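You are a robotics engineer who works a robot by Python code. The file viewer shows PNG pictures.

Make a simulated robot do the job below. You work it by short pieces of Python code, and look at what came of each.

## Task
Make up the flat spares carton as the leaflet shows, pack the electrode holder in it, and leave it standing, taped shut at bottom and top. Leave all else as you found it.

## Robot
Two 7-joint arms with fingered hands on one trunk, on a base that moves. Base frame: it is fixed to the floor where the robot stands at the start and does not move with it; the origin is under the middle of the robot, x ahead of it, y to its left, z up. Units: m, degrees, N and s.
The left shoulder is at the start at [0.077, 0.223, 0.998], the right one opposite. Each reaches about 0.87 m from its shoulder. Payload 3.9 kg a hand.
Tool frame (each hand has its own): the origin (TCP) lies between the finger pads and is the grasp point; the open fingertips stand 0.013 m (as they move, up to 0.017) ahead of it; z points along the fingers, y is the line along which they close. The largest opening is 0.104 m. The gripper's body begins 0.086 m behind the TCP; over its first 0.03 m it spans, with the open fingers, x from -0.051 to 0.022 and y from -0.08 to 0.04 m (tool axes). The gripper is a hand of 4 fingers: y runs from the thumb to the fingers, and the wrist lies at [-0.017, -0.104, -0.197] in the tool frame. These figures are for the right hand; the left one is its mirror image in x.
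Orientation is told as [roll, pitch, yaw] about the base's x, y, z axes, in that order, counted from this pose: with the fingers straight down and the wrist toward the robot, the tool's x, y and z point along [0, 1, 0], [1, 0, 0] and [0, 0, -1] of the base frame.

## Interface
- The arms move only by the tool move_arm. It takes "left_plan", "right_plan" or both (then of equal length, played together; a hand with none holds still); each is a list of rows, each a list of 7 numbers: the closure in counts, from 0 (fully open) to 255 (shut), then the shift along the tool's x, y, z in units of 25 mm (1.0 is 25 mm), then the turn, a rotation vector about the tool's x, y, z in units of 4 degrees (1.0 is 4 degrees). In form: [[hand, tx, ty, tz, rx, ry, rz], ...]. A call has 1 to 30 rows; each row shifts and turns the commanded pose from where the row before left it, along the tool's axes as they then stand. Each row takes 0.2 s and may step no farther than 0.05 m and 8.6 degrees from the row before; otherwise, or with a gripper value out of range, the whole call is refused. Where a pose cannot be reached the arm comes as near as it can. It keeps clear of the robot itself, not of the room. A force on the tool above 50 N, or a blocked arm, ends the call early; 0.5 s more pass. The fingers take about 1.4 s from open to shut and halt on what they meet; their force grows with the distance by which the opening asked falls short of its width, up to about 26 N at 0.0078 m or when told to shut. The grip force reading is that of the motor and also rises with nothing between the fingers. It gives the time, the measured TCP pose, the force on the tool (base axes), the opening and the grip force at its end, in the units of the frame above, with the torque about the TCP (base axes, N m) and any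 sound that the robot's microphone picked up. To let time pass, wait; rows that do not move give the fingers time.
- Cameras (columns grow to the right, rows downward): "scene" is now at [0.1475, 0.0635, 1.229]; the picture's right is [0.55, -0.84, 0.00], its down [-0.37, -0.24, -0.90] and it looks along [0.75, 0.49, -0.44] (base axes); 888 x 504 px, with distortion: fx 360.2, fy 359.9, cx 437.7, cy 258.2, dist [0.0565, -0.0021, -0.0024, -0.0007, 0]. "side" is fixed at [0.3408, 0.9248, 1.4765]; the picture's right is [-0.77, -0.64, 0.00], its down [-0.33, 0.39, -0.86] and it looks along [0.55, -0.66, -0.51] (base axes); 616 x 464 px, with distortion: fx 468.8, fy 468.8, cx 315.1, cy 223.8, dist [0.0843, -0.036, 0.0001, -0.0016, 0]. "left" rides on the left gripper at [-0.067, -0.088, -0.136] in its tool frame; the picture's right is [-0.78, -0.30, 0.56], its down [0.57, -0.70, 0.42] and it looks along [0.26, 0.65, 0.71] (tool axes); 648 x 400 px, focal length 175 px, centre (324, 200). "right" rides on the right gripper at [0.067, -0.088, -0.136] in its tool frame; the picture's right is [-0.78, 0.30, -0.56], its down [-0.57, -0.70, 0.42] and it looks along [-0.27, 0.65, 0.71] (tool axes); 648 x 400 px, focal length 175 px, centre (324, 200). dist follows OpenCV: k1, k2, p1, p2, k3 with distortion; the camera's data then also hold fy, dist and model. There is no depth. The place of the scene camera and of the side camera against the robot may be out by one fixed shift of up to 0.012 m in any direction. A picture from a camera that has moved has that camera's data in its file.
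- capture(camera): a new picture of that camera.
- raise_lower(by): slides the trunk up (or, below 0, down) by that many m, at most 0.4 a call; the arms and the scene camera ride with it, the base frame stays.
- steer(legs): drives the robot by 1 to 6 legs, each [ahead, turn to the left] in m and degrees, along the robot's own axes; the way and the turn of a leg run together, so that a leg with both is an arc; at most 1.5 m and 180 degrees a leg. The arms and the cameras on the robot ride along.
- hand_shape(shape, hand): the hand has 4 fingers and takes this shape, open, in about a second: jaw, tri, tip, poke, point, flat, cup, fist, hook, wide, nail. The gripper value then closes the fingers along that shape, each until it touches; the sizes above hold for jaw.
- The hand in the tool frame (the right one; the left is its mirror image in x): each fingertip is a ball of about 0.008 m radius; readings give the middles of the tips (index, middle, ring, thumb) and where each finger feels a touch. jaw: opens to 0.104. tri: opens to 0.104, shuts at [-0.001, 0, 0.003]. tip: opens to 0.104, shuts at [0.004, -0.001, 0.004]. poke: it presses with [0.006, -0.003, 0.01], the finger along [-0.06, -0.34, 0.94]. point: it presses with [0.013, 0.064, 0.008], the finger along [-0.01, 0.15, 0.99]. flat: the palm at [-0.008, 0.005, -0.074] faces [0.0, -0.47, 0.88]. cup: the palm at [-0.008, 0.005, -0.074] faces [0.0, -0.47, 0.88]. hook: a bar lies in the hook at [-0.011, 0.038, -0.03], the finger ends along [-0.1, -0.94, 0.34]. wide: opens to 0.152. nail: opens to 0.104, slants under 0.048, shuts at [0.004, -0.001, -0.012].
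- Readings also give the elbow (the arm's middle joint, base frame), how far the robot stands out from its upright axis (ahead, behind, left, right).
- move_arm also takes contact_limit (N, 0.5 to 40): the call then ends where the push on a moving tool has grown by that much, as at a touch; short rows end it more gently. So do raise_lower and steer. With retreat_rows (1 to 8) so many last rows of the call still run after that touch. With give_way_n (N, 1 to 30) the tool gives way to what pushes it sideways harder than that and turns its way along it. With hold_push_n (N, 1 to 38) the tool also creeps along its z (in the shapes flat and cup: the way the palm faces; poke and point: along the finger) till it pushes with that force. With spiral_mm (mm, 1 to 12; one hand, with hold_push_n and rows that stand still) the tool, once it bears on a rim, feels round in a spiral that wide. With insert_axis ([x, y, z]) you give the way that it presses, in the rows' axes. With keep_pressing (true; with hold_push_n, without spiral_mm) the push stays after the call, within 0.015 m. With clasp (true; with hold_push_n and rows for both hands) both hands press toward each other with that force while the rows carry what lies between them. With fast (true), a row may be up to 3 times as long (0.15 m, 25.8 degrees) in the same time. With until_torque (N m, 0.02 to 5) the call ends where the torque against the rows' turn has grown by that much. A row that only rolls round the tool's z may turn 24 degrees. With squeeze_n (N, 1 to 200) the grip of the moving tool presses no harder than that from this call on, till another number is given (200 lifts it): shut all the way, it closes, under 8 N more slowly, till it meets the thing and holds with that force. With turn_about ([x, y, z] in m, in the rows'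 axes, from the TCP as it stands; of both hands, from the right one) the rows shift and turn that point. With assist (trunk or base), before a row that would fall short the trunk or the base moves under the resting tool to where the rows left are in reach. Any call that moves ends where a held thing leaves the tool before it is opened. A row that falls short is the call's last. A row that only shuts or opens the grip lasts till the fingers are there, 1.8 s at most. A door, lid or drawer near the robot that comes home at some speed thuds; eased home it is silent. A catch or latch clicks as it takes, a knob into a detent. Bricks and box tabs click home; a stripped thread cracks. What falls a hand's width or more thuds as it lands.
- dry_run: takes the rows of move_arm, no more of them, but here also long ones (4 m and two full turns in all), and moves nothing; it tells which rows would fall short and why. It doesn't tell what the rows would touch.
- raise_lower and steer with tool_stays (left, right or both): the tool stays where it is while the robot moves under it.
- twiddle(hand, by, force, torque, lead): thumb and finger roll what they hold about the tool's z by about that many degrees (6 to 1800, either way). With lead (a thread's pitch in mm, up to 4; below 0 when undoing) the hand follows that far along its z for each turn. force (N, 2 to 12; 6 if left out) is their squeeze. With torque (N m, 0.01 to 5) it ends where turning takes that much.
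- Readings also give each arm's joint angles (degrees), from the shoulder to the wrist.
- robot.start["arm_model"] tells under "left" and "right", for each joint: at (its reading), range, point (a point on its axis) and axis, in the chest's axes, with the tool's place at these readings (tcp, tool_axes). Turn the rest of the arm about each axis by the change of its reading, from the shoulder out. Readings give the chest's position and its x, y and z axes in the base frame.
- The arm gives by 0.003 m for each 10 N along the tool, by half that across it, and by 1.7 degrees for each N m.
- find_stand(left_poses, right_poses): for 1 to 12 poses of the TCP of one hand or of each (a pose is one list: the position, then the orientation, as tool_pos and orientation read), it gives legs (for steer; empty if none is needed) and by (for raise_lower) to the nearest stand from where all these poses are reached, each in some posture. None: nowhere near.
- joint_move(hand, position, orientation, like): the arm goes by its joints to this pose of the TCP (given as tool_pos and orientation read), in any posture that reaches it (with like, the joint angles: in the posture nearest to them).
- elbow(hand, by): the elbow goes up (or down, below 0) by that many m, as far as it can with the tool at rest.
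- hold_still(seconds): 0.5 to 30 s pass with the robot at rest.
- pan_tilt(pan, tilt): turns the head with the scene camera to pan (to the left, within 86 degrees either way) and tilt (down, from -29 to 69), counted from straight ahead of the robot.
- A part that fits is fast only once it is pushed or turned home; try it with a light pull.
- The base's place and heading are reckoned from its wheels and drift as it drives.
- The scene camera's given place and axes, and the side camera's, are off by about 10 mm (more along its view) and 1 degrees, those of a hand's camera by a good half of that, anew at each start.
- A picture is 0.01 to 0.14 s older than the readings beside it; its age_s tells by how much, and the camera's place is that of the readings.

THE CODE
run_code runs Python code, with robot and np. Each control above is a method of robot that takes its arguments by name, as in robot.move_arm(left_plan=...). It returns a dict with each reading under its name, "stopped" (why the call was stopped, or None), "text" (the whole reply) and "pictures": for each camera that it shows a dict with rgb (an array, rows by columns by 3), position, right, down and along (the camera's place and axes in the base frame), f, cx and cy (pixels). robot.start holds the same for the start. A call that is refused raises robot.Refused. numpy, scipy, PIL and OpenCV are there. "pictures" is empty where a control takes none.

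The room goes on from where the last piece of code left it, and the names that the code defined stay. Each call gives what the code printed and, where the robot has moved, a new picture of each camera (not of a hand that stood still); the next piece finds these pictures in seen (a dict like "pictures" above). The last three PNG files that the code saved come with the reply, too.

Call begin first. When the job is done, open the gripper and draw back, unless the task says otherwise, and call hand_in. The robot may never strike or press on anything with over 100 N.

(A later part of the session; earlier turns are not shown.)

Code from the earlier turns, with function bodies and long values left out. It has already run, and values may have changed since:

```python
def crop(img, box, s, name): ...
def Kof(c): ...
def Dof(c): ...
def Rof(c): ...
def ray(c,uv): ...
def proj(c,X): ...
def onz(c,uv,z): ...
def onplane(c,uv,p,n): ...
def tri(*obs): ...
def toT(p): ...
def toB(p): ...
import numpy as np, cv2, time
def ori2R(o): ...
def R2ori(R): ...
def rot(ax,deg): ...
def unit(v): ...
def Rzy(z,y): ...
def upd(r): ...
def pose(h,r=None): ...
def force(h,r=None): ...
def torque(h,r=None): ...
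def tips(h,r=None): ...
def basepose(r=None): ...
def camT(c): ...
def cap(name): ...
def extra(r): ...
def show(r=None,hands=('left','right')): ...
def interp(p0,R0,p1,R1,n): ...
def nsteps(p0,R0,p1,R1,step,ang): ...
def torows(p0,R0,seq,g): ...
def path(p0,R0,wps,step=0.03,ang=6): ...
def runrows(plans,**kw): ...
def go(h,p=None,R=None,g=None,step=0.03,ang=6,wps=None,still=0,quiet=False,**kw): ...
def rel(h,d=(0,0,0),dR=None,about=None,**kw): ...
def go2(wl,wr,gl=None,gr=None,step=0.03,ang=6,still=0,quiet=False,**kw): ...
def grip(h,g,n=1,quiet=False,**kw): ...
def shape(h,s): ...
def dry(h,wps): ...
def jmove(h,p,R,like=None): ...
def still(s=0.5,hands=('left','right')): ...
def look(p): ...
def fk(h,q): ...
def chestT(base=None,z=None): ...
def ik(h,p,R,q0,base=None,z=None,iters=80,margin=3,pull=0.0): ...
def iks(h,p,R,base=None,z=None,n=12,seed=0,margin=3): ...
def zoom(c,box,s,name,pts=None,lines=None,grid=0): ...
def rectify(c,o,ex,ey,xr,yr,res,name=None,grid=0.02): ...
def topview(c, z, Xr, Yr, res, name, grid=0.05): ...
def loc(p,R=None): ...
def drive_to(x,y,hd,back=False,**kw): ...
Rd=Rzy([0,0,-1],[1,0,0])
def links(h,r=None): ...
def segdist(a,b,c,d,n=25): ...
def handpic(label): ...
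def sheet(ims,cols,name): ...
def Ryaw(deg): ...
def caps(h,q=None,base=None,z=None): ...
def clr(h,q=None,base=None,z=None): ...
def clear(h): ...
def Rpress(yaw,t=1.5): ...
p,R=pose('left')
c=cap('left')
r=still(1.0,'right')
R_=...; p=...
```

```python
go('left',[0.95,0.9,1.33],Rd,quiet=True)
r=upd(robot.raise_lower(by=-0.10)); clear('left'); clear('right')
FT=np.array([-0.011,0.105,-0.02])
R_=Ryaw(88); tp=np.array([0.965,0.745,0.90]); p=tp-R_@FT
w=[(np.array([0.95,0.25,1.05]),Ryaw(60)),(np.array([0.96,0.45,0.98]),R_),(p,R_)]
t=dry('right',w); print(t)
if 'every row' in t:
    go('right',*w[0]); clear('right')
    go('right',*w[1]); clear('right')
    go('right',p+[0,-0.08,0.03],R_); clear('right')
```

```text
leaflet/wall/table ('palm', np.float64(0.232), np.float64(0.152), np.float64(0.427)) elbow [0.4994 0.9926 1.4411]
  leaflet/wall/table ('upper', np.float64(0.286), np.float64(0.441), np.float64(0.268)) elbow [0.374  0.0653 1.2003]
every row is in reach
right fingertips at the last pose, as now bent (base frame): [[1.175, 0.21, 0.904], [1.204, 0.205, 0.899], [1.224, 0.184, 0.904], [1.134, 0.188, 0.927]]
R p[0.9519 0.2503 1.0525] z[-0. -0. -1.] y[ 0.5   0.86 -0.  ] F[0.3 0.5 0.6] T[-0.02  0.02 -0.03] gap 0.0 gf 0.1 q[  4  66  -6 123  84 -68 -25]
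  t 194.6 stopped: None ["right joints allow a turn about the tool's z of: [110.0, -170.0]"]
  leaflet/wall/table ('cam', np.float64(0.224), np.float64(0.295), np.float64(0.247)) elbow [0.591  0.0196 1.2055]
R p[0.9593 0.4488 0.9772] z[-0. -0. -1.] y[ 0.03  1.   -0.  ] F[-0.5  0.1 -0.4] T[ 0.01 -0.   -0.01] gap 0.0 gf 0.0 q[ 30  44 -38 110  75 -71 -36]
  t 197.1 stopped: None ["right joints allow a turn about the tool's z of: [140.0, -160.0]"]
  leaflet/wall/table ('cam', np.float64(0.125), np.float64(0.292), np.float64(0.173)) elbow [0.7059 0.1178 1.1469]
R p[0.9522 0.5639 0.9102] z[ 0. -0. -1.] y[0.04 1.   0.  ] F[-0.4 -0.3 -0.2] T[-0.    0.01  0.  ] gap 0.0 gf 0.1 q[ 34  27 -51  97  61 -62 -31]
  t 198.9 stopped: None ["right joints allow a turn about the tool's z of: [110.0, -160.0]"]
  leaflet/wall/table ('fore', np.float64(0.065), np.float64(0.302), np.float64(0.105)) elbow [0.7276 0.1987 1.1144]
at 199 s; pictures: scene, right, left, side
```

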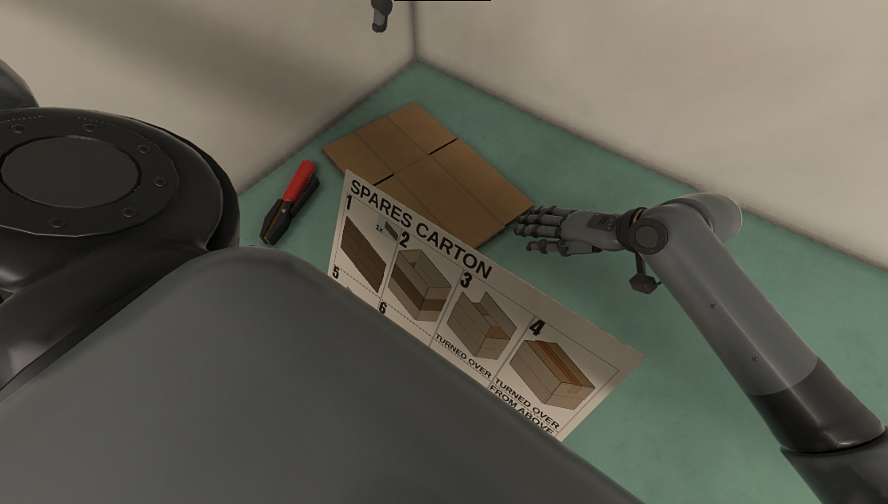

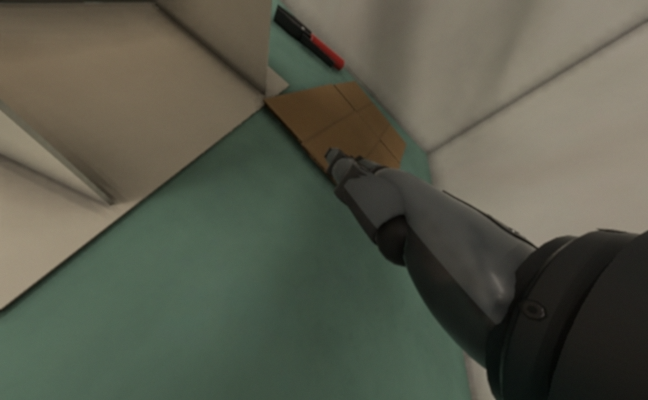

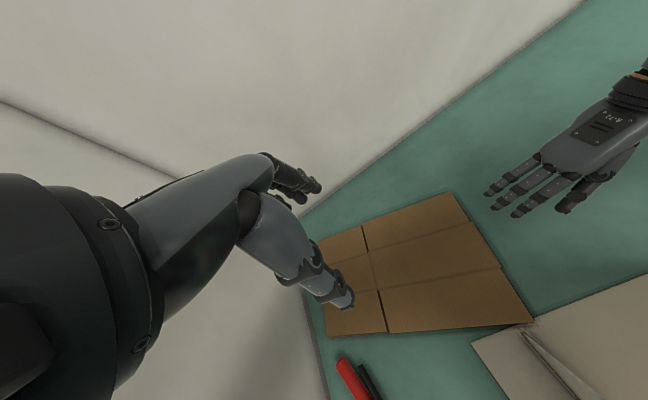

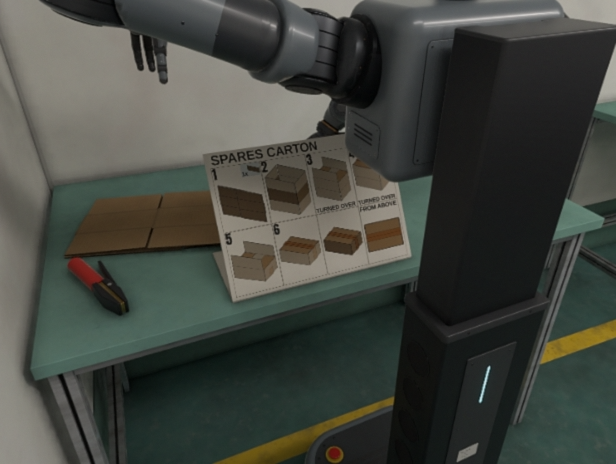

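```python
r=upd(robot.elbow(hand='right',by=0.08)); show(r,'right'); clear('right')
go('right',p+[0,-0.03,0.0],R_); clear('right')
if clr('right')[1]>0.035:
    go('right',p+[0,0,-0.01],R_); clear('right')
    if clr('right')[1]>0.025:
        r=go('right',p+[0,0,-0.04],R_,step=0.003,contact_limit=2); clear('right'); print(tips('right'))
```

```text
R p[0.9524 0.5636 0.91  ] z[ 0.01  0.   -1.  ] y[0.04 1.   0.  ] F[ 0.1 -0.4 -0.2] T[-0.01  0.03  0.01] gap 0.0 gf 0.0 q[ 52  38 -73  98  75 -44 -22]
  leaflet/wall/table ('fore', np.float64(0.085), np.float64(0.301), np.float64(0.106)) elbow [0.7815 0.1714 1.1964]
R p[0.9496 0.6096 0.8792] z[-0. -0. -1.] y[ 0.04  1.   -0.  ] F[-0.3  0.2  0.9] T[0.03 0.04 0.02] gap 0.0 gf 0.1 q[ 53  29 -76  88  72 -42 -21]
  t 203.7 stopped: None ["right joints allow a turn about the tool's z of: [120.0, -70.0]"]
  leaflet/wall/table ('fore', np.float64(0.073), np.float64(0.302), np.float64(0.077)) elbow [0.7888 0.2176 1.1809]
R p[0.9489 0.6404 0.8718] z[ 0.  0. -1.] y[0.03 1.   0.  ] F[-0.1 -0.5  0.2] T[-0.01  0.    0.04] gap 0.0 gf 0.1 q[ 54  23 -77  83  72 -42 -22]
  t 205.0 stopped: None ["right joints allow a turn about the tool's z of: [110.0, -50.0]"]
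  leaflet/wall/table ('fore', np.float64(0.065), np.float64(0.303), np.float64(0.069)) elbow [0.7915 0.2479 1.1751]
R p[0.9517 0.6409 0.8447] z[ 0.    0.01 -1.  ] y[0.03 1.   0.01] F[ 0.4 -1.2  1.1] T[ 0.13 -0.01  0.  ] gap 0.0 gf 0.1 q[ 52  20 -77  78  73 -39 -26]
  t 208.2 stopped: stopped in row 11 (right hand): the force on the tool changed by as much as was asked; the commanded pose now lies on the row's line, as far along as the tool got ['right_touch: [-, [-0.0116, 0.1062, -0.0123], -, -]', "right joints allow a turn about the tool's z of: [100.0, -50.0]", "stopped in row 11 (right hand): the force on the tool changed by as much as was asked; the commanded pose now lies on the row's line, as far along as the tool got"]
  leaflet/wall/table ('fore', np.float64(0.064), np.float64(0.301), np.float64(0.042)) elbow [0.7855 0.2577 1.1645]
[[0.9381 0.7365 0.8694]
 [0.9664 0.7466 0.8658]
 [0.9941 0.7369 0.8691]
 [0.9126 0.6974 0.8928]]
at 209 s; pictures: scene, right, side
```

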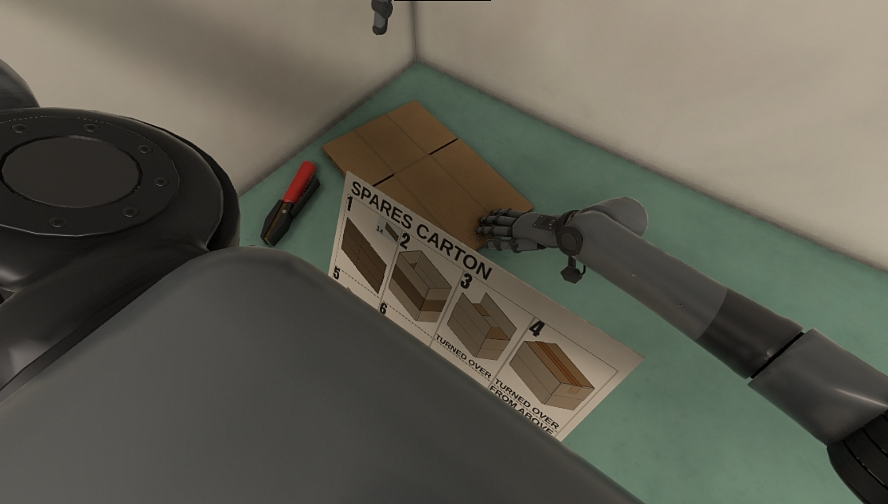

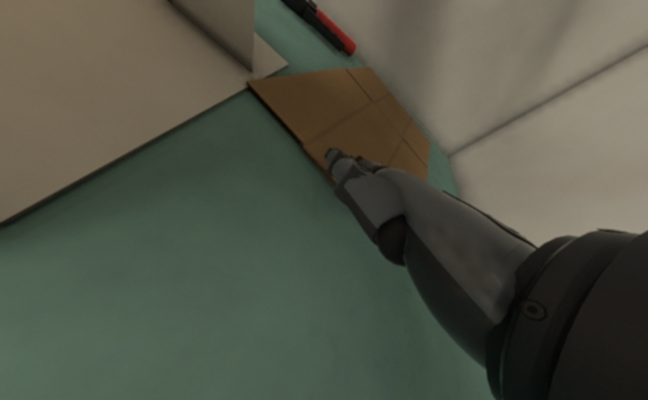

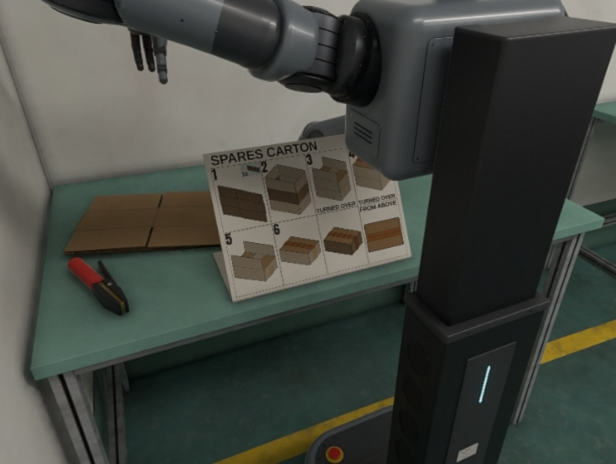

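```python
p,R=pose('right')
r=go('right',wps=[(p+[0.035,-0.02,0],R),(p+[0.045,-0.06,0],R)],step=0.006,hold_push_n=4); clear('right'); print(tips('right'))
c=cap('left'); topview(c,0.861,(0.75,1.25),(0.5,1.25),0.0008,'a.png');
```

```text
R p[0.9967 0.5807 0.8454] z[-0.01  0.   -1.  ] y[0.03 1.   0.  ] F[-0.5 -0.5 -0.7] T[ 0.03 -0.03  0.  ] gap 0.0 gf 0.1 q[ 52  25 -72  74  83 -43 -39]
  t 213.8 stopped: None ["right joints allow a turn about the tool's z of: [130.0, -40.0]"]
  leaflet/wall/table ('elbow', np.float64(0.101), np.float64(0.256), np.float64(0.04)) elbow [0.7867 0.2356 1.1701]
[[0.9836 0.6764 0.8699]
 [1.0117 0.6858 0.864 ]
 [1.0397 0.6766 0.8692]
 [0.9581 0.6375 0.8936]]
at 215 s; pictures: scene, right, side, a.png
```

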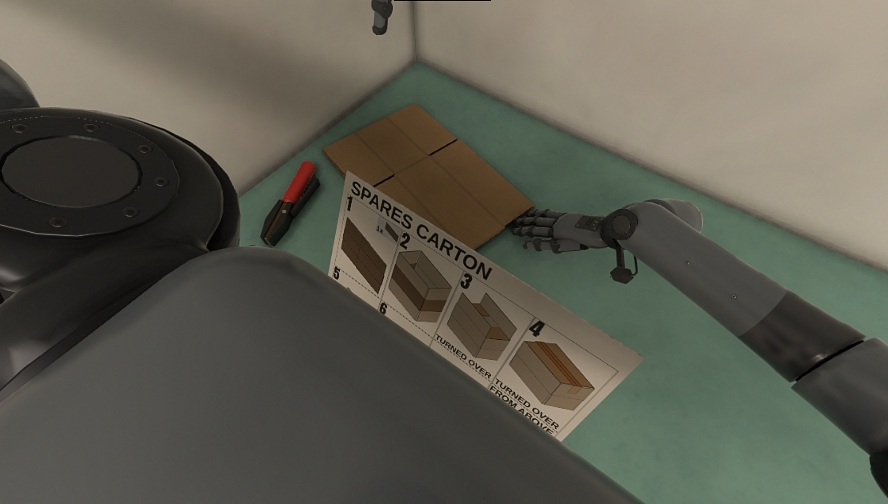

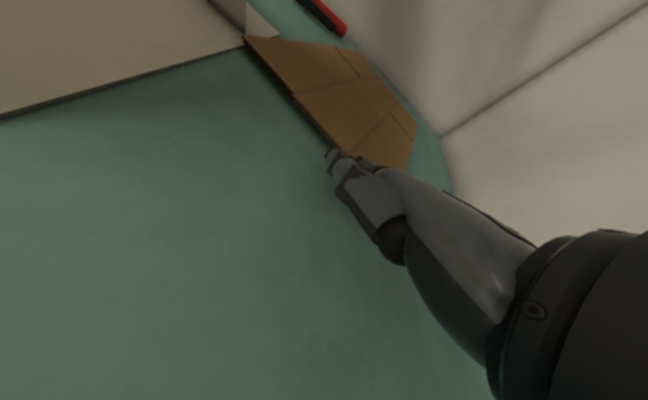

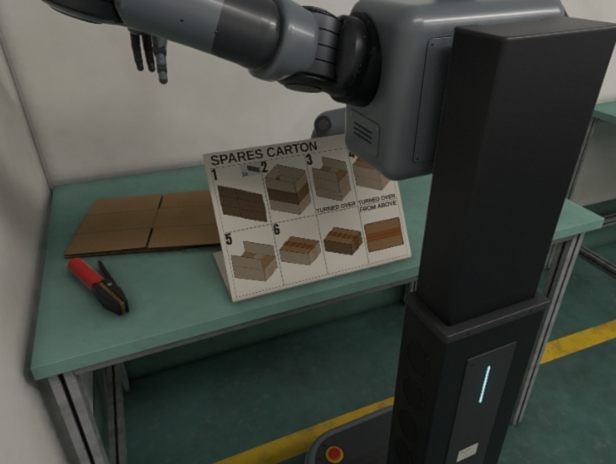

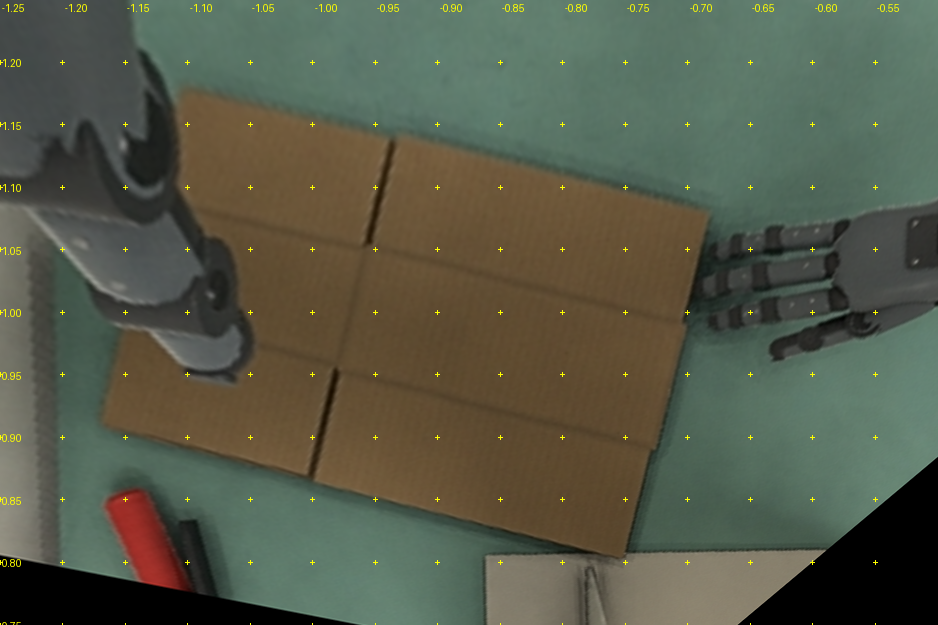

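```python
go('right',wps=[(np.array([0.99,0.5,0.92]),R_),(np.array([0.93,0.2,1.05]),Ryaw(50)),(np.array([0.85,0.0,1.12]),Ryaw(20))],quiet=True)
shape('right','jaw')
JT={'left':np.array([0.011,0.060,0.003]),'right':np.array([-0.011,0.060,0.003])}
def Rtilt(yaw,t): return Ryaw(yaw)@rot('x',t)
print(Rtilt(0,20))
for zc in (1.32,1.38):
  for yaw,tilt in ((76,10),(76,20)):
    R_=Rtilt(yaw,tilt); p=np.array([1.0,1.163,0.861])-R_@JT['left']
    s=iks('left',p,R_,z=zc)
    print(zc,yaw,tilt,[(round(m),q.round().tolist(),clr('left',q,z=zc)) for m,q,pts in s[:3]])
for zc in (1.32,1.40,1.46):
  for yaw,tilt in ((90,20),(90,35),(-90,20),(-90,35)):
    out=[]
    for Y in (0.95,0.75,0.55):
        R_=Rtilt(yaw,tilt); p=np.array([1.02,Y,0.861])-R_@JT['left']
        s=iks('left',p,R_,z=zc,n=6)
        out.append([(round(m),float(clr('left',q,z=zc)[1])) for m,q,pts in s[:2]])
    print(zc,yaw,tilt,out)
```

```text
[[ 0.      0.9397 -0.342 ]
 [ 1.      0.      0.    ]
 [ 0.     -0.342  -0.9397]]
1.32 76 10 [(62, [49.0, 69.0, -85.0, 67.0, 63.0, -51.0, 100.0], ('elbow', np.float64(0.094), np.float64(0.018), np.float64(0.064))), (57, [37.0, 66.0, -63.0, 65.0, 53.0, -58.0, 94.0], ('elbow', np.float64(0.08), np.float64(0.018), np.float64(0.064))), (44, [29.0, 24.0, 20.0, 52.0, -10.0, -71.0, 56.0], ('elbow', np.float64(-0.051), np.float64(0.018), np.float64(0.064)))]
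1.32 76 20 [(55, [52.0, 67.0, -83.0, 57.0, 82.0, -53.0, 82.0], ('elbow', np.float64(0.103), np.float64(0.002), np.float64(0.065))), (54, [41.0, 64.0, -61.0, 56.0, 69.0, -60.0, 79.0], ('elbow', np.float64(0.088), np.float64(0.002), np.float64(0.065))), (39, [36.0, 29.0, 21.0, 41.0, -0.0, -75.0, 50.0], ('elbow', np.float64(-0.035), np.float64(0.002), np.float64(0.065)))]
1.38 76 10 [(50, [46.0, 59.0, -87.0, 52.0, 64.0, -46.0, 98.0], ('elbow', np.float64(0.086), np.float64(0.018), np.float64(0.064))), (49, [40.0, 57.0, -72.0, 51.0, 56.0, -50.0, 94.0], ('elbow', np.float64(0.075), np.float64(0.018), np.float64(0.064))), (33, [33.0, 24.0, 19.0, 35.0, -13.0, -59.0, 60.0], ('elbow', np.float64(-0.039), np.float64(0.018), np.float64(0.064)))]
1.38 76 20 [(36, [49.0, 54.0, -84.0, 38.0, 85.0, -48.0, 74.0], ('elbow', np.float64(0.09), np.float64(0.002), np.float64(0.065))), (35, [44.0, 52.0, -68.0, 37.0, 73.0, -52.0, 73.0], ('elbow', np.float64(0.077), np.float64(0.002), np.float64(0.065))), (10, [47.0, 33.0, 10.0, 12.0, 7.0, -56.0, 53.0], ('elbow', np.float64(0.035), np.float64(0.002), np.float64(0.065)))]
1.32 90 20 [[(44, 0.048), (38, 0.116)], [(45, 0.104), (25, 0.028)], [(33, 0.088), (25, 0.023)]]
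1.32 90 35 [[(52, 0.077), (50, 0.073)], [(43, 0.11), (33, 0.042)], [(47, 0.098), (31, -0.003)]]
1.32 -90 20 [[(43, 0.079), (7, 0.085)], [(59, 0.066), (26, 0.107)], [(61, 0.065), (43, 0.098)]]
1.32 -90 35 [[(53, 0.09), (33, 0.019)], [(52, 0.068), (37, 0.115)], [(48, 0.073), (44, 0.092)]]
1.4 90 20 [[(47, 0.061), (34, 0.128)], [(44, 0.128), (28, 0.052)], [(23, 0.052), (16, 0.073)]]
1.4 90 35 [[(59, 0.093), (58, 0.088)], [(39, 0.133), (36, 0.065)], [(37, 0.119), (29, 0.042)]]
1.4 -90 20 [[], [(63, 0.088), (25, 0.114)], [(53, 0.092), (43, 0.103)]]
1.4 -90 35 [[(46, 0.098), (43, 0.034)], [(57, 0.094), (33, 0.133)], [(45, 0.097), (38, 0.107)]]
1.46 90 20 [[(47, 0.074), (27, 0.02)], [(32, 0.066), (30, 0.132)], []]
1.46 90 35 [[(40, 0.101), (40, 0.094)], [(41, 0.081), (37, 0.136)], [(29, 0.076), (15, 0.082)]]
1.46 -90 20 [[], [(45, 0.103), (24, 0.104)], [(42, 0.104), (22, 0.099)]]
1.46 -90 35 [[], [(55, 0.11), (40, 0.016)], [(35, 0.105), (16, 0.031)]]
at 224 s; pictures: scene, right, side
```

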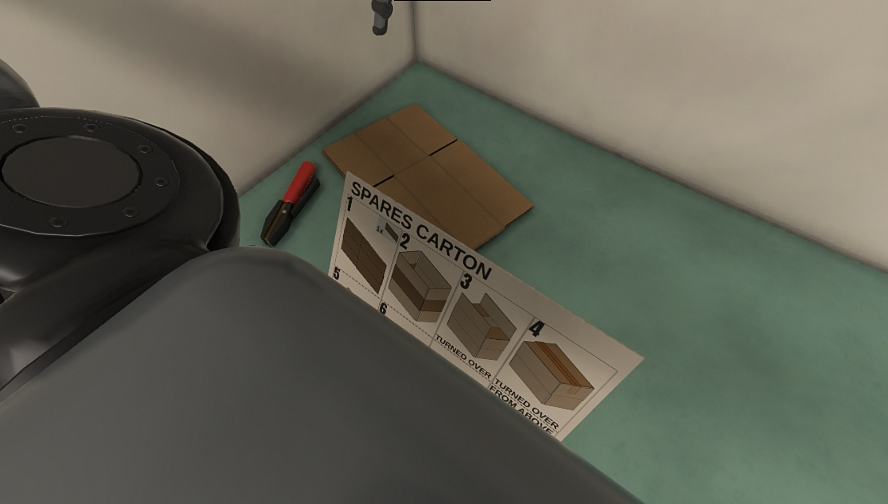

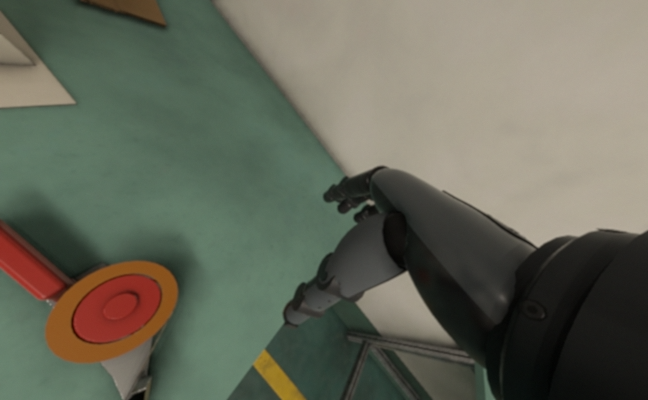

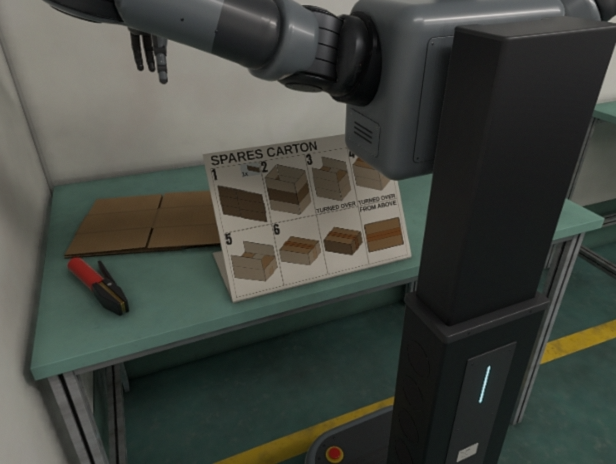

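```python
R_=Rtilt(76,10); pe=np.array([1.0,1.165,0.861])-R_@JT['left']
w=[(np.array([0.97,0.98,1.15]),Rtilt(40,5)),(pe+[0,-0.03,0.12],R_),(pe+[0,-0.02,0.04],R_)]
t=dry('left',w+[(pe,R_)]); print(t)
if 'every row' in t:
    for a in w:
        go('left',*a); clear('left')
    print(tips('left'))
    c=cap('left'); topview(c,0.859,(0.85,1.2),(0.9,1.3),0.0005,'a.png',grid=0.02);
```

```text
every row is in reach
left fingertips at the last pose, as now bent (base frame): [[1.448, 0.544, 0.861], [1.431, 0.56, 0.86], [1.414, 0.576, 0.864], [1.361, 0.465, 0.884]]
L p[0.9695 0.982  1.15  ] z[-0.06 -0.06 -1.  ] y[ 0.76  0.64 -0.08] F[-1.2  0.1  0.6] T[ 0.03 -0.02  0.03] gap 0.0971 gf 0.0 q[ 61 107 -71 119  68 -62  77]
  t 228.1 stopped: None ["left joints allow a turn about the tool's z of: [160.0, -140.0]"]
  leaflet/wall/table ('fore', np.float64(0.178), np.float64(0.142), np.float64(0.342)) elbow [0.5477 1.0027 1.4141]
L p[0.9969 1.0742 0.9939] z[-0.05 -0.17 -0.98] y[ 0.24  0.96 -0.17] F[-0.9  0.6  0. ] T[ 0.   -0.01  0.  ] gap 0.0971 gf 0.0 q[ 54  84 -78  87  64 -65 101]
  t 230.7 stopped: None ["left joints allow a turn about the tool's z of: [50.0, -60.0]"]
  leaflet/wall/table ('fore', np.float64(0.131), np.float64(0.045), np.float64(0.183)) elbow [0.6331 0.9954 1.3311]
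L p[0.997  1.0857 0.9154] z[-0.05 -0.17 -0.98] y[ 0.24  0.95 -0.18] F[ 0.6 -0.  -0.6] T[0.   0.   0.02] gap 0.0971 gf 0.1 q[ 49  75 -81  76  62 -57 102]
  t 232.1 stopped: None ["left joints allow a turn about the tool's z of: [50.0, -50.0]"]
  leaflet/wall/table ('fore', np.float64(0.104), np.float64(0.033), np.float64(0.106)) elbow [0.6527 0.9839 1.2941]
[[1.0229 1.1383 0.9022]
 [1.0004 1.1459 0.9009]
 [0.9778 1.1515 0.9055]
 [0.9836 1.0282 0.9253]]
at 233 s; pictures: scene, left, side, a.png
```

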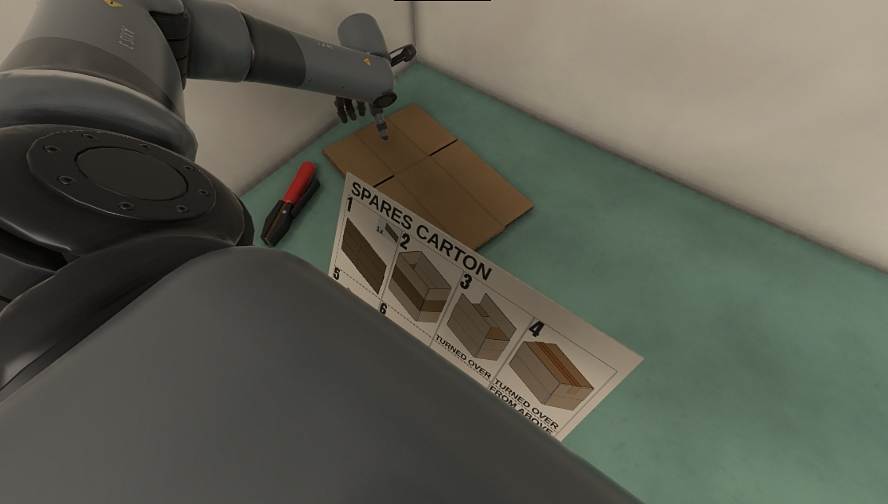

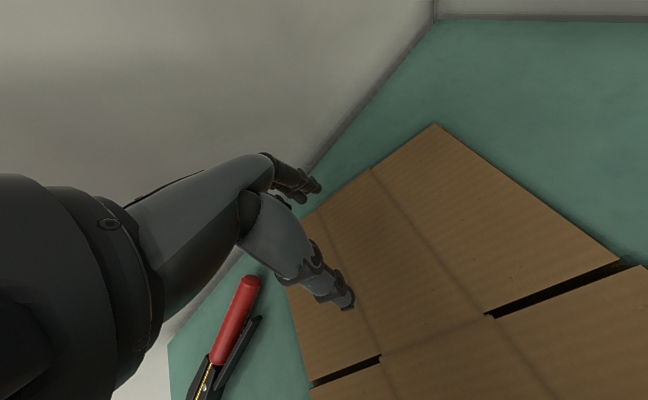

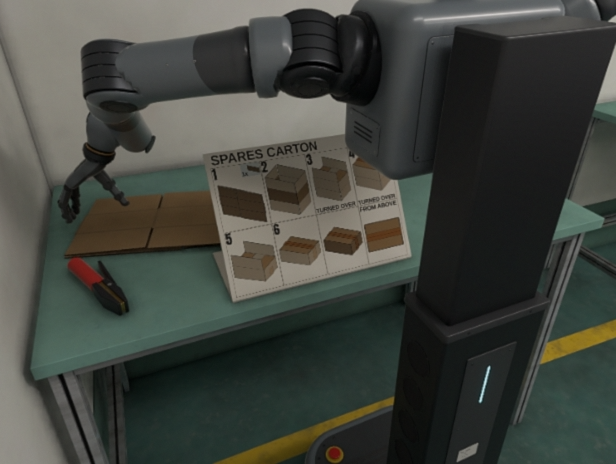

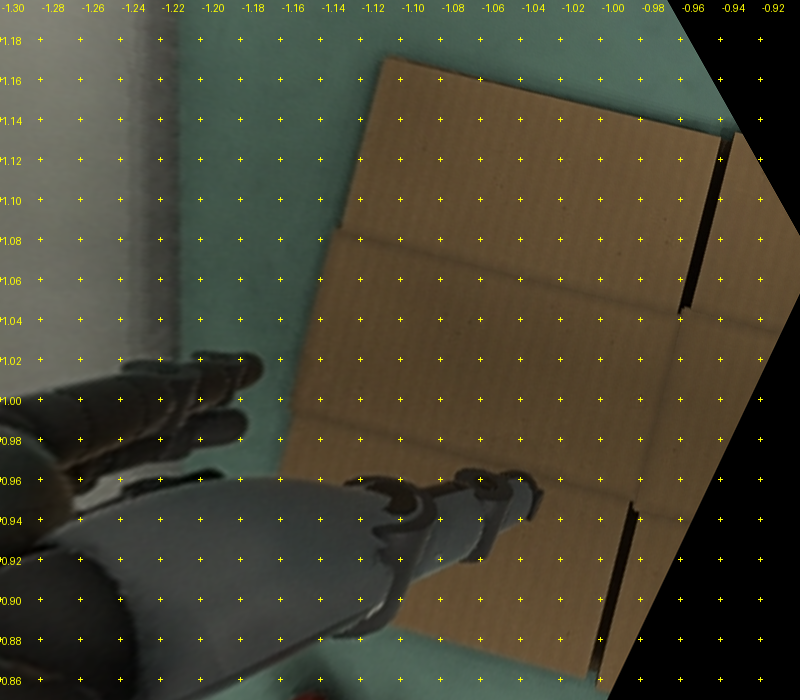

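```python
rel('left',[0,0.026,-0.015],step=0.01,contact_limit=3)
r=rel('left',[0,0,-0.04],step=0.003,contact_limit=2); print(tips('left'))
if tips('left')[:,2].min()<0.862:
    p,R=pose('left')
    r=go('left',wps=[(p+[0,0,0.001],R),(p+[0.0,-0.04,0.001],rot('z',8)@R),(p+[0.0,-0.10,0.001],rot('z',14)@R)],step=0.006,ang=2,contact_limit=8); clear('left'); print(tips('left'))
c=cap('scene'); topview(c,0.876,(0.75,1.25),(0.5,1.25),0.0008,'a.png');
```

```text
L p[0.9974 1.1126 0.8993] z[-0.05 -0.17 -0.98] y[ 0.24  0.96 -0.18] F[-0.4 -0.5  0.6] T[-0.02 -0.   -0.01] gap 0.0971 gf 0.0 q[ 48  72 -81  68  63 -54  97]
  t 236.8 stopped: None ["left joints allow a turn about the tool's z of: [40.0, -40.0]"]
L p[0.9958 1.1118 0.8733] z[-0.05 -0.16 -0.99] y[ 0.24  0.96 -0.17] F[ 1.  -0.   0.3] T[ 0.01 -0.03  0.04] gap 0.0972 gf 0.0 q[ 47  68 -82  64  62 -51  98]
  t 240.0 stopped: stopped in row 11 (left hand): the force on the tool changed by as much as was asked; the commanded pose now lies on the row's line, as far along as the tool got ['left_touch: [-, [0.0069, 0.063, 0.0122], -, -]', "left joints allow a turn about the tool's z of: [40.0, -30.0]", "stopped in row 11 (left hand): the force on the tool changed by as much as was asked; the commanded pose now lies on the row's line, as far along as the tool got"]
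[[1.0217 1.1645 0.8604]
 [0.9991 1.1721 0.8591]
 [0.9765 1.1776 0.8637]
 [0.9825 1.0542 0.8829]]
L p[0.9975 1.0142 0.8776] z[-0.   -0.16 -0.99] y[ 0.    0.99 -0.16] F[0.7 4.1 4.9] T[ 0.38  0.05 -0.05] gap 0.0973 gf 0.0 q[ 48  67 -81  79  57 -68 124]
  t 245.1 stopped: None ['left_touch: [-, [0.011, 0.0614, 0.0115], -, -]', "left joints allow a turn about the tool's z of: [130.0, -50.0]"]
  leaflet/wall/table ('fore', np.float64(0.059), np.float64(0.108), np.float64(0.068)) elbow [0.6741 0.9661 1.2648]
[[1.0101 1.0717 0.8654]
 [0.9864 1.0737 0.8641]
 [0.9631 1.0736 0.8686]
 [0.9984 0.955  0.8865]]
at 246 s; pictures: scene, left, side, a.png
```

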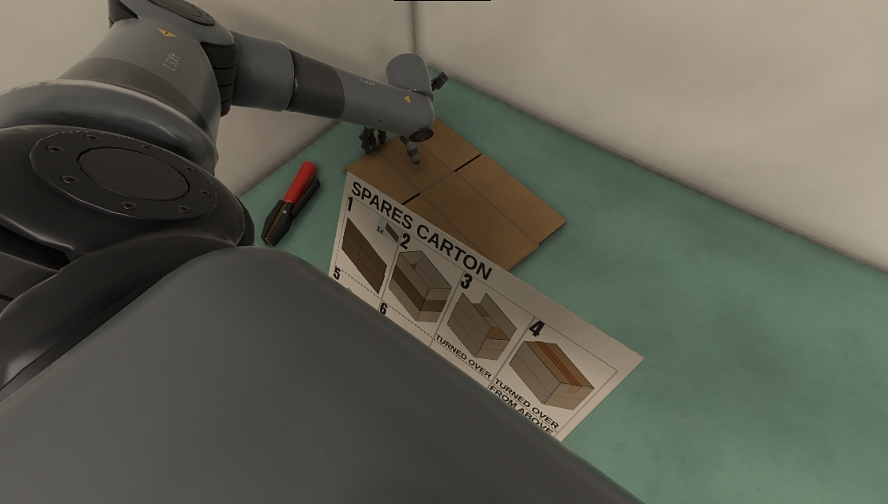

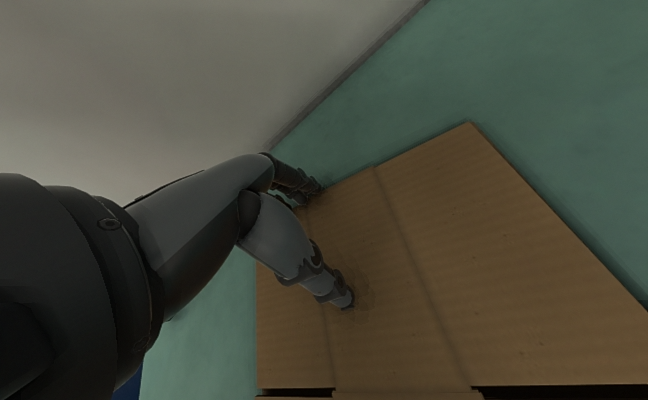

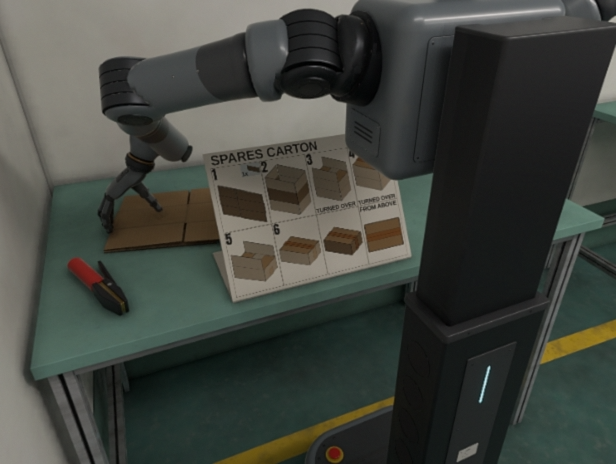

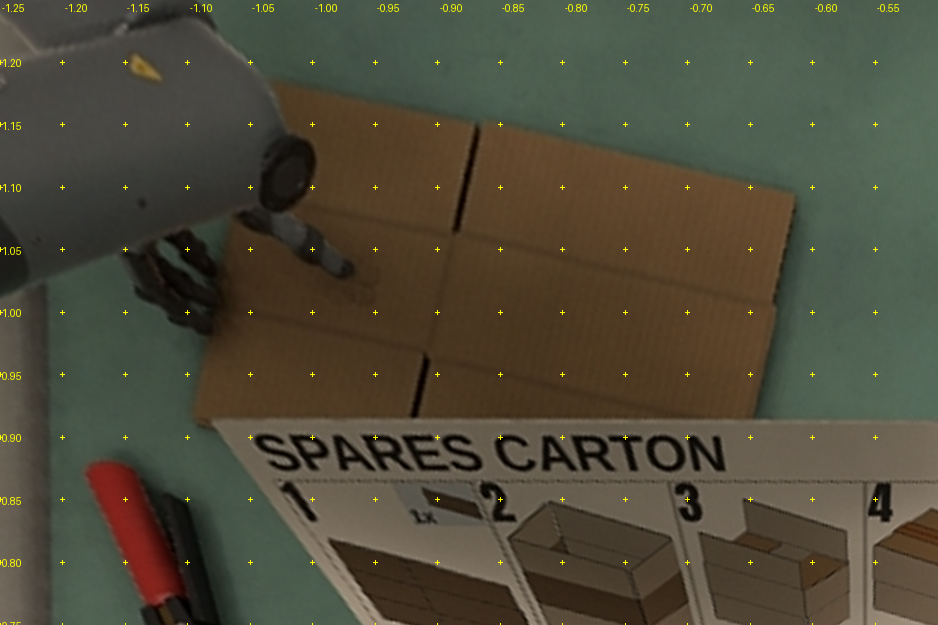

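```python
go('left',np.array([0.968,1.10,0.868])-Rtilt(82,14)@JT['left'],Rtilt(82,14),step=0.006,contact_limit=6)
r=rel('left',[0,0,-0.02],step=0.002,contact_limit=2); print(tips('left'))
p,R=pose('left')
r=go('left',p+[0.0,-0.08,-0.001],R,step=0.006,contact_limit=8); clear('left'); print(tips('left'))
c=cap('scene'); topview(c,0.876,(0.75,1.25),(0.45,1.2),0.0008,'a.png');
```

```text
L p[0.9692 1.0397 0.8828] z[-0.03 -0.25 -0.97] y[ 0.13  0.96 -0.26] F[-0.7  0.4  0.8] T[0.   0.01 0.02] gap 0.0972 gf 0.1 q[ 45  75 -79  83  62 -59 112]
  t 249.9 stopped: None ["left joints allow a turn about the tool's z of: [50.0, -60.0]"]
L p[0.9706 1.0386 0.8797] z[-0.03 -0.25 -0.97] y[ 0.13  0.96 -0.25] F[ 0.8 -0.2  0.2] T[ 0.01 -0.02 -0.01] gap 0.0971 gf 0.1 q[ 45  75 -79  83  61 -59 113]
  t 251.8 stopped: stopped in row 4 (left hand): the force on the tool changed by as much as was asked; the commanded pose now lies on the row's line, as far along as the tool got ["left joints allow a turn about the tool's z of: [50.0, -50.0]", "stopped in row 4 (left hand): the force on the tool changed by as much as was asked; the commanded pose now lies on the row's line, as far along as the tool got"]
[[0.9904 1.0925 0.862 ]
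 [0.9671 1.0974 0.8604]
 [0.9441 1.1008 0.8649]
 [0.9639 0.9809 0.8943]]
L p[0.971  0.9603 0.8799] z[-0.03 -0.25 -0.97] y[ 0.13  0.96 -0.25] F[-0.1  0.8  1.4] T[ 0.1  -0.05  0.03] gap 0.1035 gf 0.0 q[ 45  73 -78  93  56 -66 124]
  t 255.7 stopped: None ['left_touch: [[-0.0115, 0.0561, 0.009], [0.0127, 0.054, 0.0088], -, -]', "left joints allow a turn about the tool's z of: [140.0, -70.0]"]
  leaflet/wall/table ('fore', np.float64(0.036), np.float64(0.154), np.float64(0.065)) elbow [0.649  0.9823 1.2753]
[[0.991  1.0134 0.8623]
 [0.9676 1.0191 0.8607]
 [0.9445 1.0224 0.8651]
 [0.9643 0.9025 0.8944]]
at 257 s; pictures: scene, left, side, a.png
```

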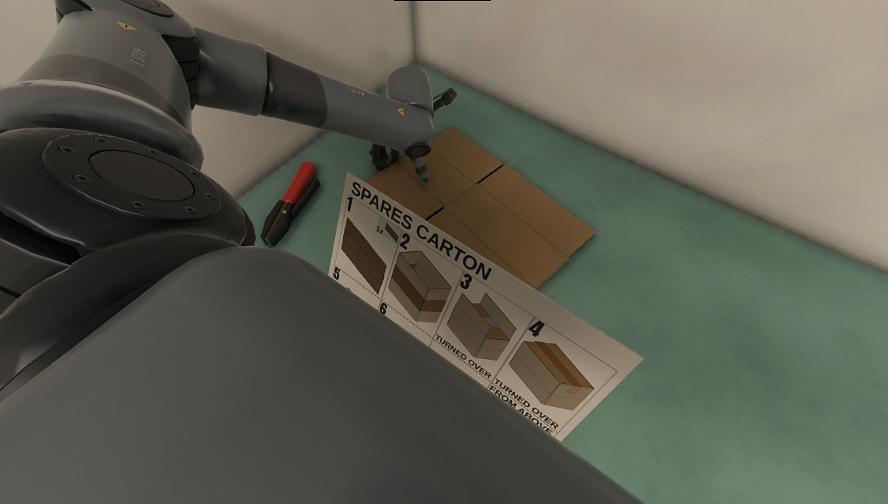

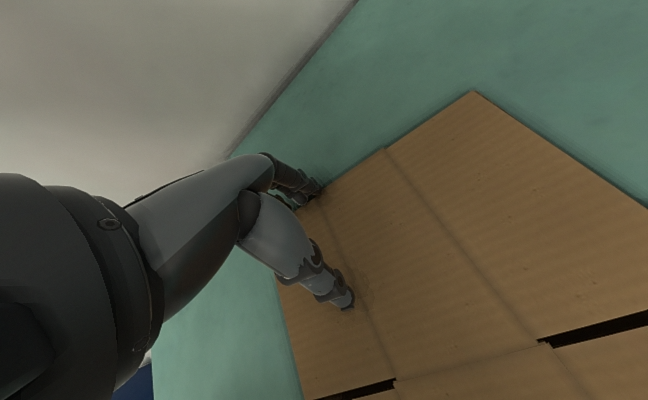

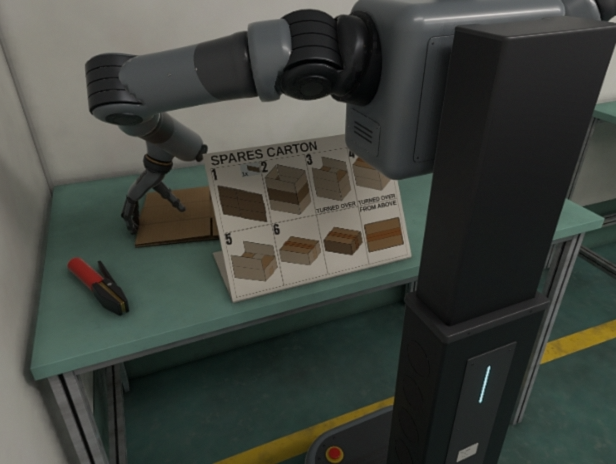

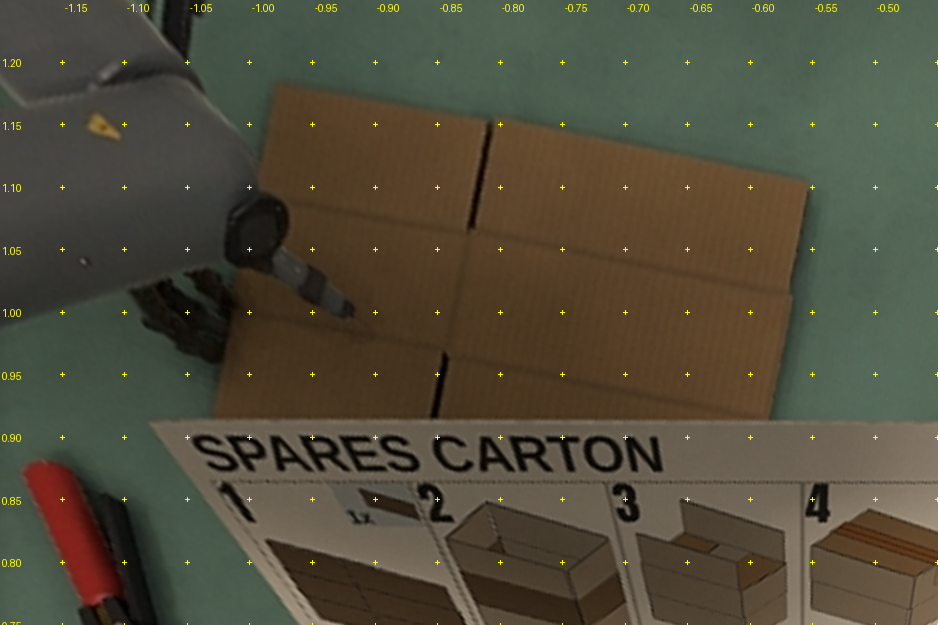

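```python
rel('left',[0,0.008,0.01],quiet=True)
R_=Rtilt(86,32); tp=np.array([0.985,1.028,0.875])
go('left',tp-R_@JT['left'],R_,step=0.01,ang=3); clear('left')
r=upd(robot.raise_lower(by=0.09,tool_stays='left')); show(r,'left'); clear('left')
q=np.array(r['left_joint angles'])
for Y in (0.95,0.88,0.8,0.72,0.64,0.56):
    q,e,pts=ik('left',np.array([0.99,Y,0.861])-R_@JT['left'],R_,q); print(Y,round(e,4),q.round(),clr('left',q))
```

```text
L p[0.9933 0.977  0.9091] z[-0.04 -0.53 -0.85] y[ 0.06  0.84 -0.53] F[ 0.2  0.1 -0.7] T[ 0.01 -0.   -0.01] gap 0.1006 gf 0.0 q[ 47  73 -72  80  82 -63 102]
  t 261.3 stopped: None ["left joints allow a turn about the tool's z of: [110.0, -50.0]"]
  leaflet/wall/table ('fore', np.float64(0.097), np.float64(0.117), np.float64(0.077)) elbow [0.657  0.9802 1.2856]
L p[0.9924 0.9767 0.9078] z[-0.04 -0.53 -0.84] y[ 0.06  0.84 -0.54] F[-1.   0.2 -0.4] T[-0.    0.02 -0.02] gap 0.1006 gf 0.0 q[ 44  61 -75  64  81 -56  98]
  leaflet/wall/table ('fore', np.float64(0.102), np.float64(0.117), np.float64(0.076)) elbow [0.681  0.9498 1.3217]
0.95 0.0003 [ 45.  58. -78.  72.  74. -56. 112.] ('fore', np.float64(0.076), np.float64(0.196), np.float64(0.063))
0.88 0.0001 [ 47.  55. -80.  79.  69. -59. 123.] ('fore', np.float64(0.066), np.float64(0.214), np.float64(0.063))
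0.8 0.0002 [ 48.  50. -81.  83.  64. -62. 133.] ('elbow', np.float64(0.061), np.float64(0.221), np.float64(0.063))
0.72 0.0001 [ 50.  42. -82.  83.  61. -66. 141.] ('elbow', np.float64(0.057), np.float64(0.221), np.float64(0.063))
0.64 0.0001 [ 53.  31. -83.  79.  60. -69. 147.] ('elbow', np.float64(0.056), np.float64(0.221), np.float64(0.063))
0.56 0.0002 [ 55.  19. -84.  70.  60. -71. 151.] ('elbow', np.float64(0.057), np.float64(0.221), np.float64(0.063))
at 264 s; pictures: scene, right, left, side
```

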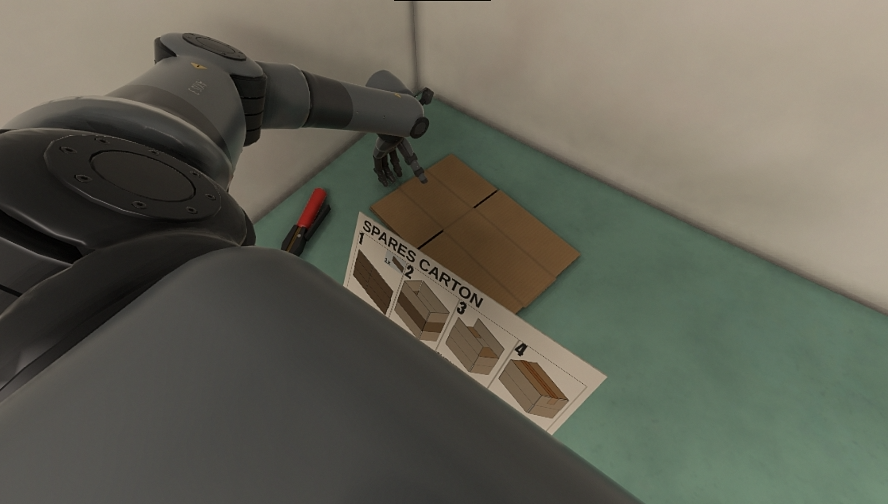

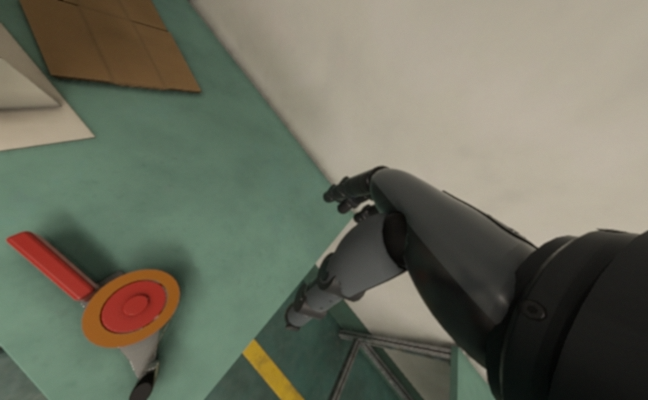

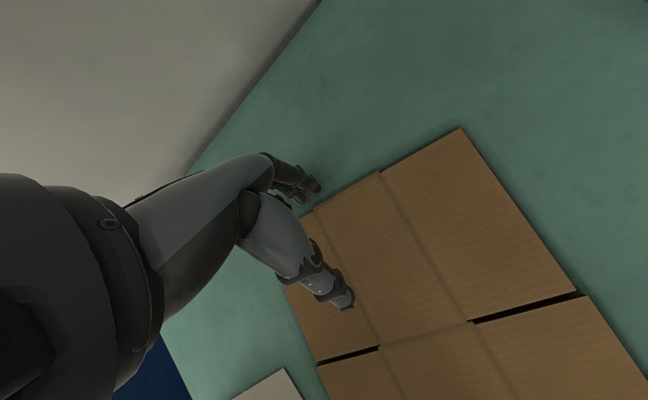

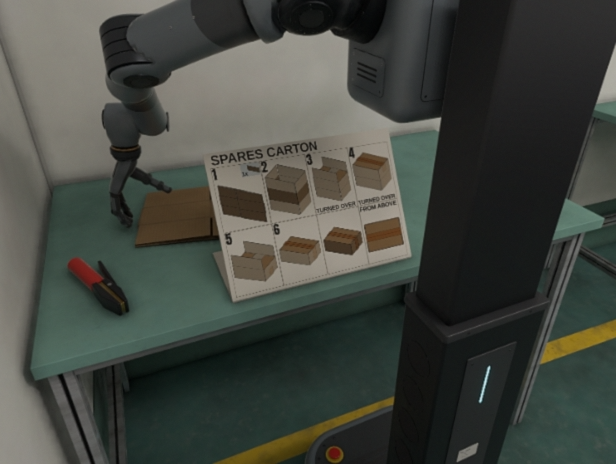

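```python
r=rel('left',[0,0,-0.025],step=0.002,contact_limit=3); print(tips('left'))
p,R=pose('left'); zz=p[2]-0.0005
for k in range(1,4):
    r=go('left',[p[0],p[1]-0.07*k,zz],R,step=0.006,contact_limit=8); clear('left'); print(tips('left')[1])
    if r['stopped'] or clr('left')[1]<0.035: break
look([0.95,0.55,0.86])
c=cap('scene'); topview(c,0.876,(0.75,1.25),(0.25,1.0),0.0008,'a.png');
```

```text
L p[0.992  0.9789 0.8934] z[-0.04 -0.53 -0.85] y[ 0.06  0.84 -0.53] F[-0.4  0.   2.7] T[ 0.1 -0.   0. ] gap 0.1011 gf 0.0 q[ 44  58 -75  60  81 -55  97]
  t 268.6 stopped: stopped in row 10 (left hand): the force on the tool changed by as much as was asked; the commanded pose now lies on the row's line, as far along as the tool got ['left_touch: [-, [0.0115, 0.0615, 0.0122], -, -]', "left joints allow a turn about the tool's z of: [50.0, -20.0]", "stopped in row 10 (left hand): the force on the tool changed by as much as was asked; the commanded pose now lies on the row's line, as far along as the tool got"]
[[1.0076 1.0268 0.8604]
 [0.9842 1.0269 0.8585]
 [0.9614 1.0323 0.8619]
 [0.9893 0.9279 0.9247]]
L p[0.9912 0.9071 0.894 ] z[-0.04 -0.52 -0.85] y[ 0.06  0.85 -0.53] F[0.5 3.3 3.5] T[0.25 0.09 0.  ] gap 0.101 gf 0.0 q[ 43  59 -76  73  73 -56 111]
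  t 272.2 stopped: None ['left_touch: [-, [0.0109, 0.0608, 0.0105], -, -]', "left joints allow a turn about the tool's z of: [50.0, -40.0]"]
  leaflet/wall/table ('fore', np.float64(0.071), np.float64(0.187), np.float64(0.061)) elbow [0.6816 0.945  1.3124]
[0.9836 0.9565 0.8589]
L p[0.9914 0.8386 0.8924] z[-0.04 -0.53 -0.85] y[ 0.07  0.85 -0.53] F[0.  3.  3.8] T[ 0.23  0.02 -0.03] gap 0.101 gf 0.1 q[ 44  56 -78  80  67 -58 122]
  t 275.9 stopped: None ['left_touch: [-, [0.0123, 0.0608, 0.0123], -, -]', "left joints allow a turn about the tool's z of: [120.0, -50.0]"]
  leaflet/wall/table ('fore', np.float64(0.059), np.float64(0.209), np.float64(0.061)) elbow [0.6898 0.936  1.3083]
[0.984  0.8873 0.8578]
L p[0.993  0.7695 0.8942] z[-0.04 -0.54 -0.84] y[ 0.06  0.84 -0.54] F[0.2 1.7 0.5] T[0.04 0.01 0.02] gap 0.1005 gf 0.1 q[ 46  52 -79  84  64 -62 131]
  t 279.4 stopped: None ['left_touch: [-, [0.0101, 0.0553, 0.0087], -, -]', "left joints allow a turn about the tool's z of: [140.0, -50.0]"]
  leaflet/wall/table ('elbow', np.float64(0.057), np.float64(0.225), np.float64(0.06)) elbow [0.7036 0.9196 1.2985]
[0.9854 0.8179 0.8592]
at 282 s; pictures: scene, left, side, a.png
```

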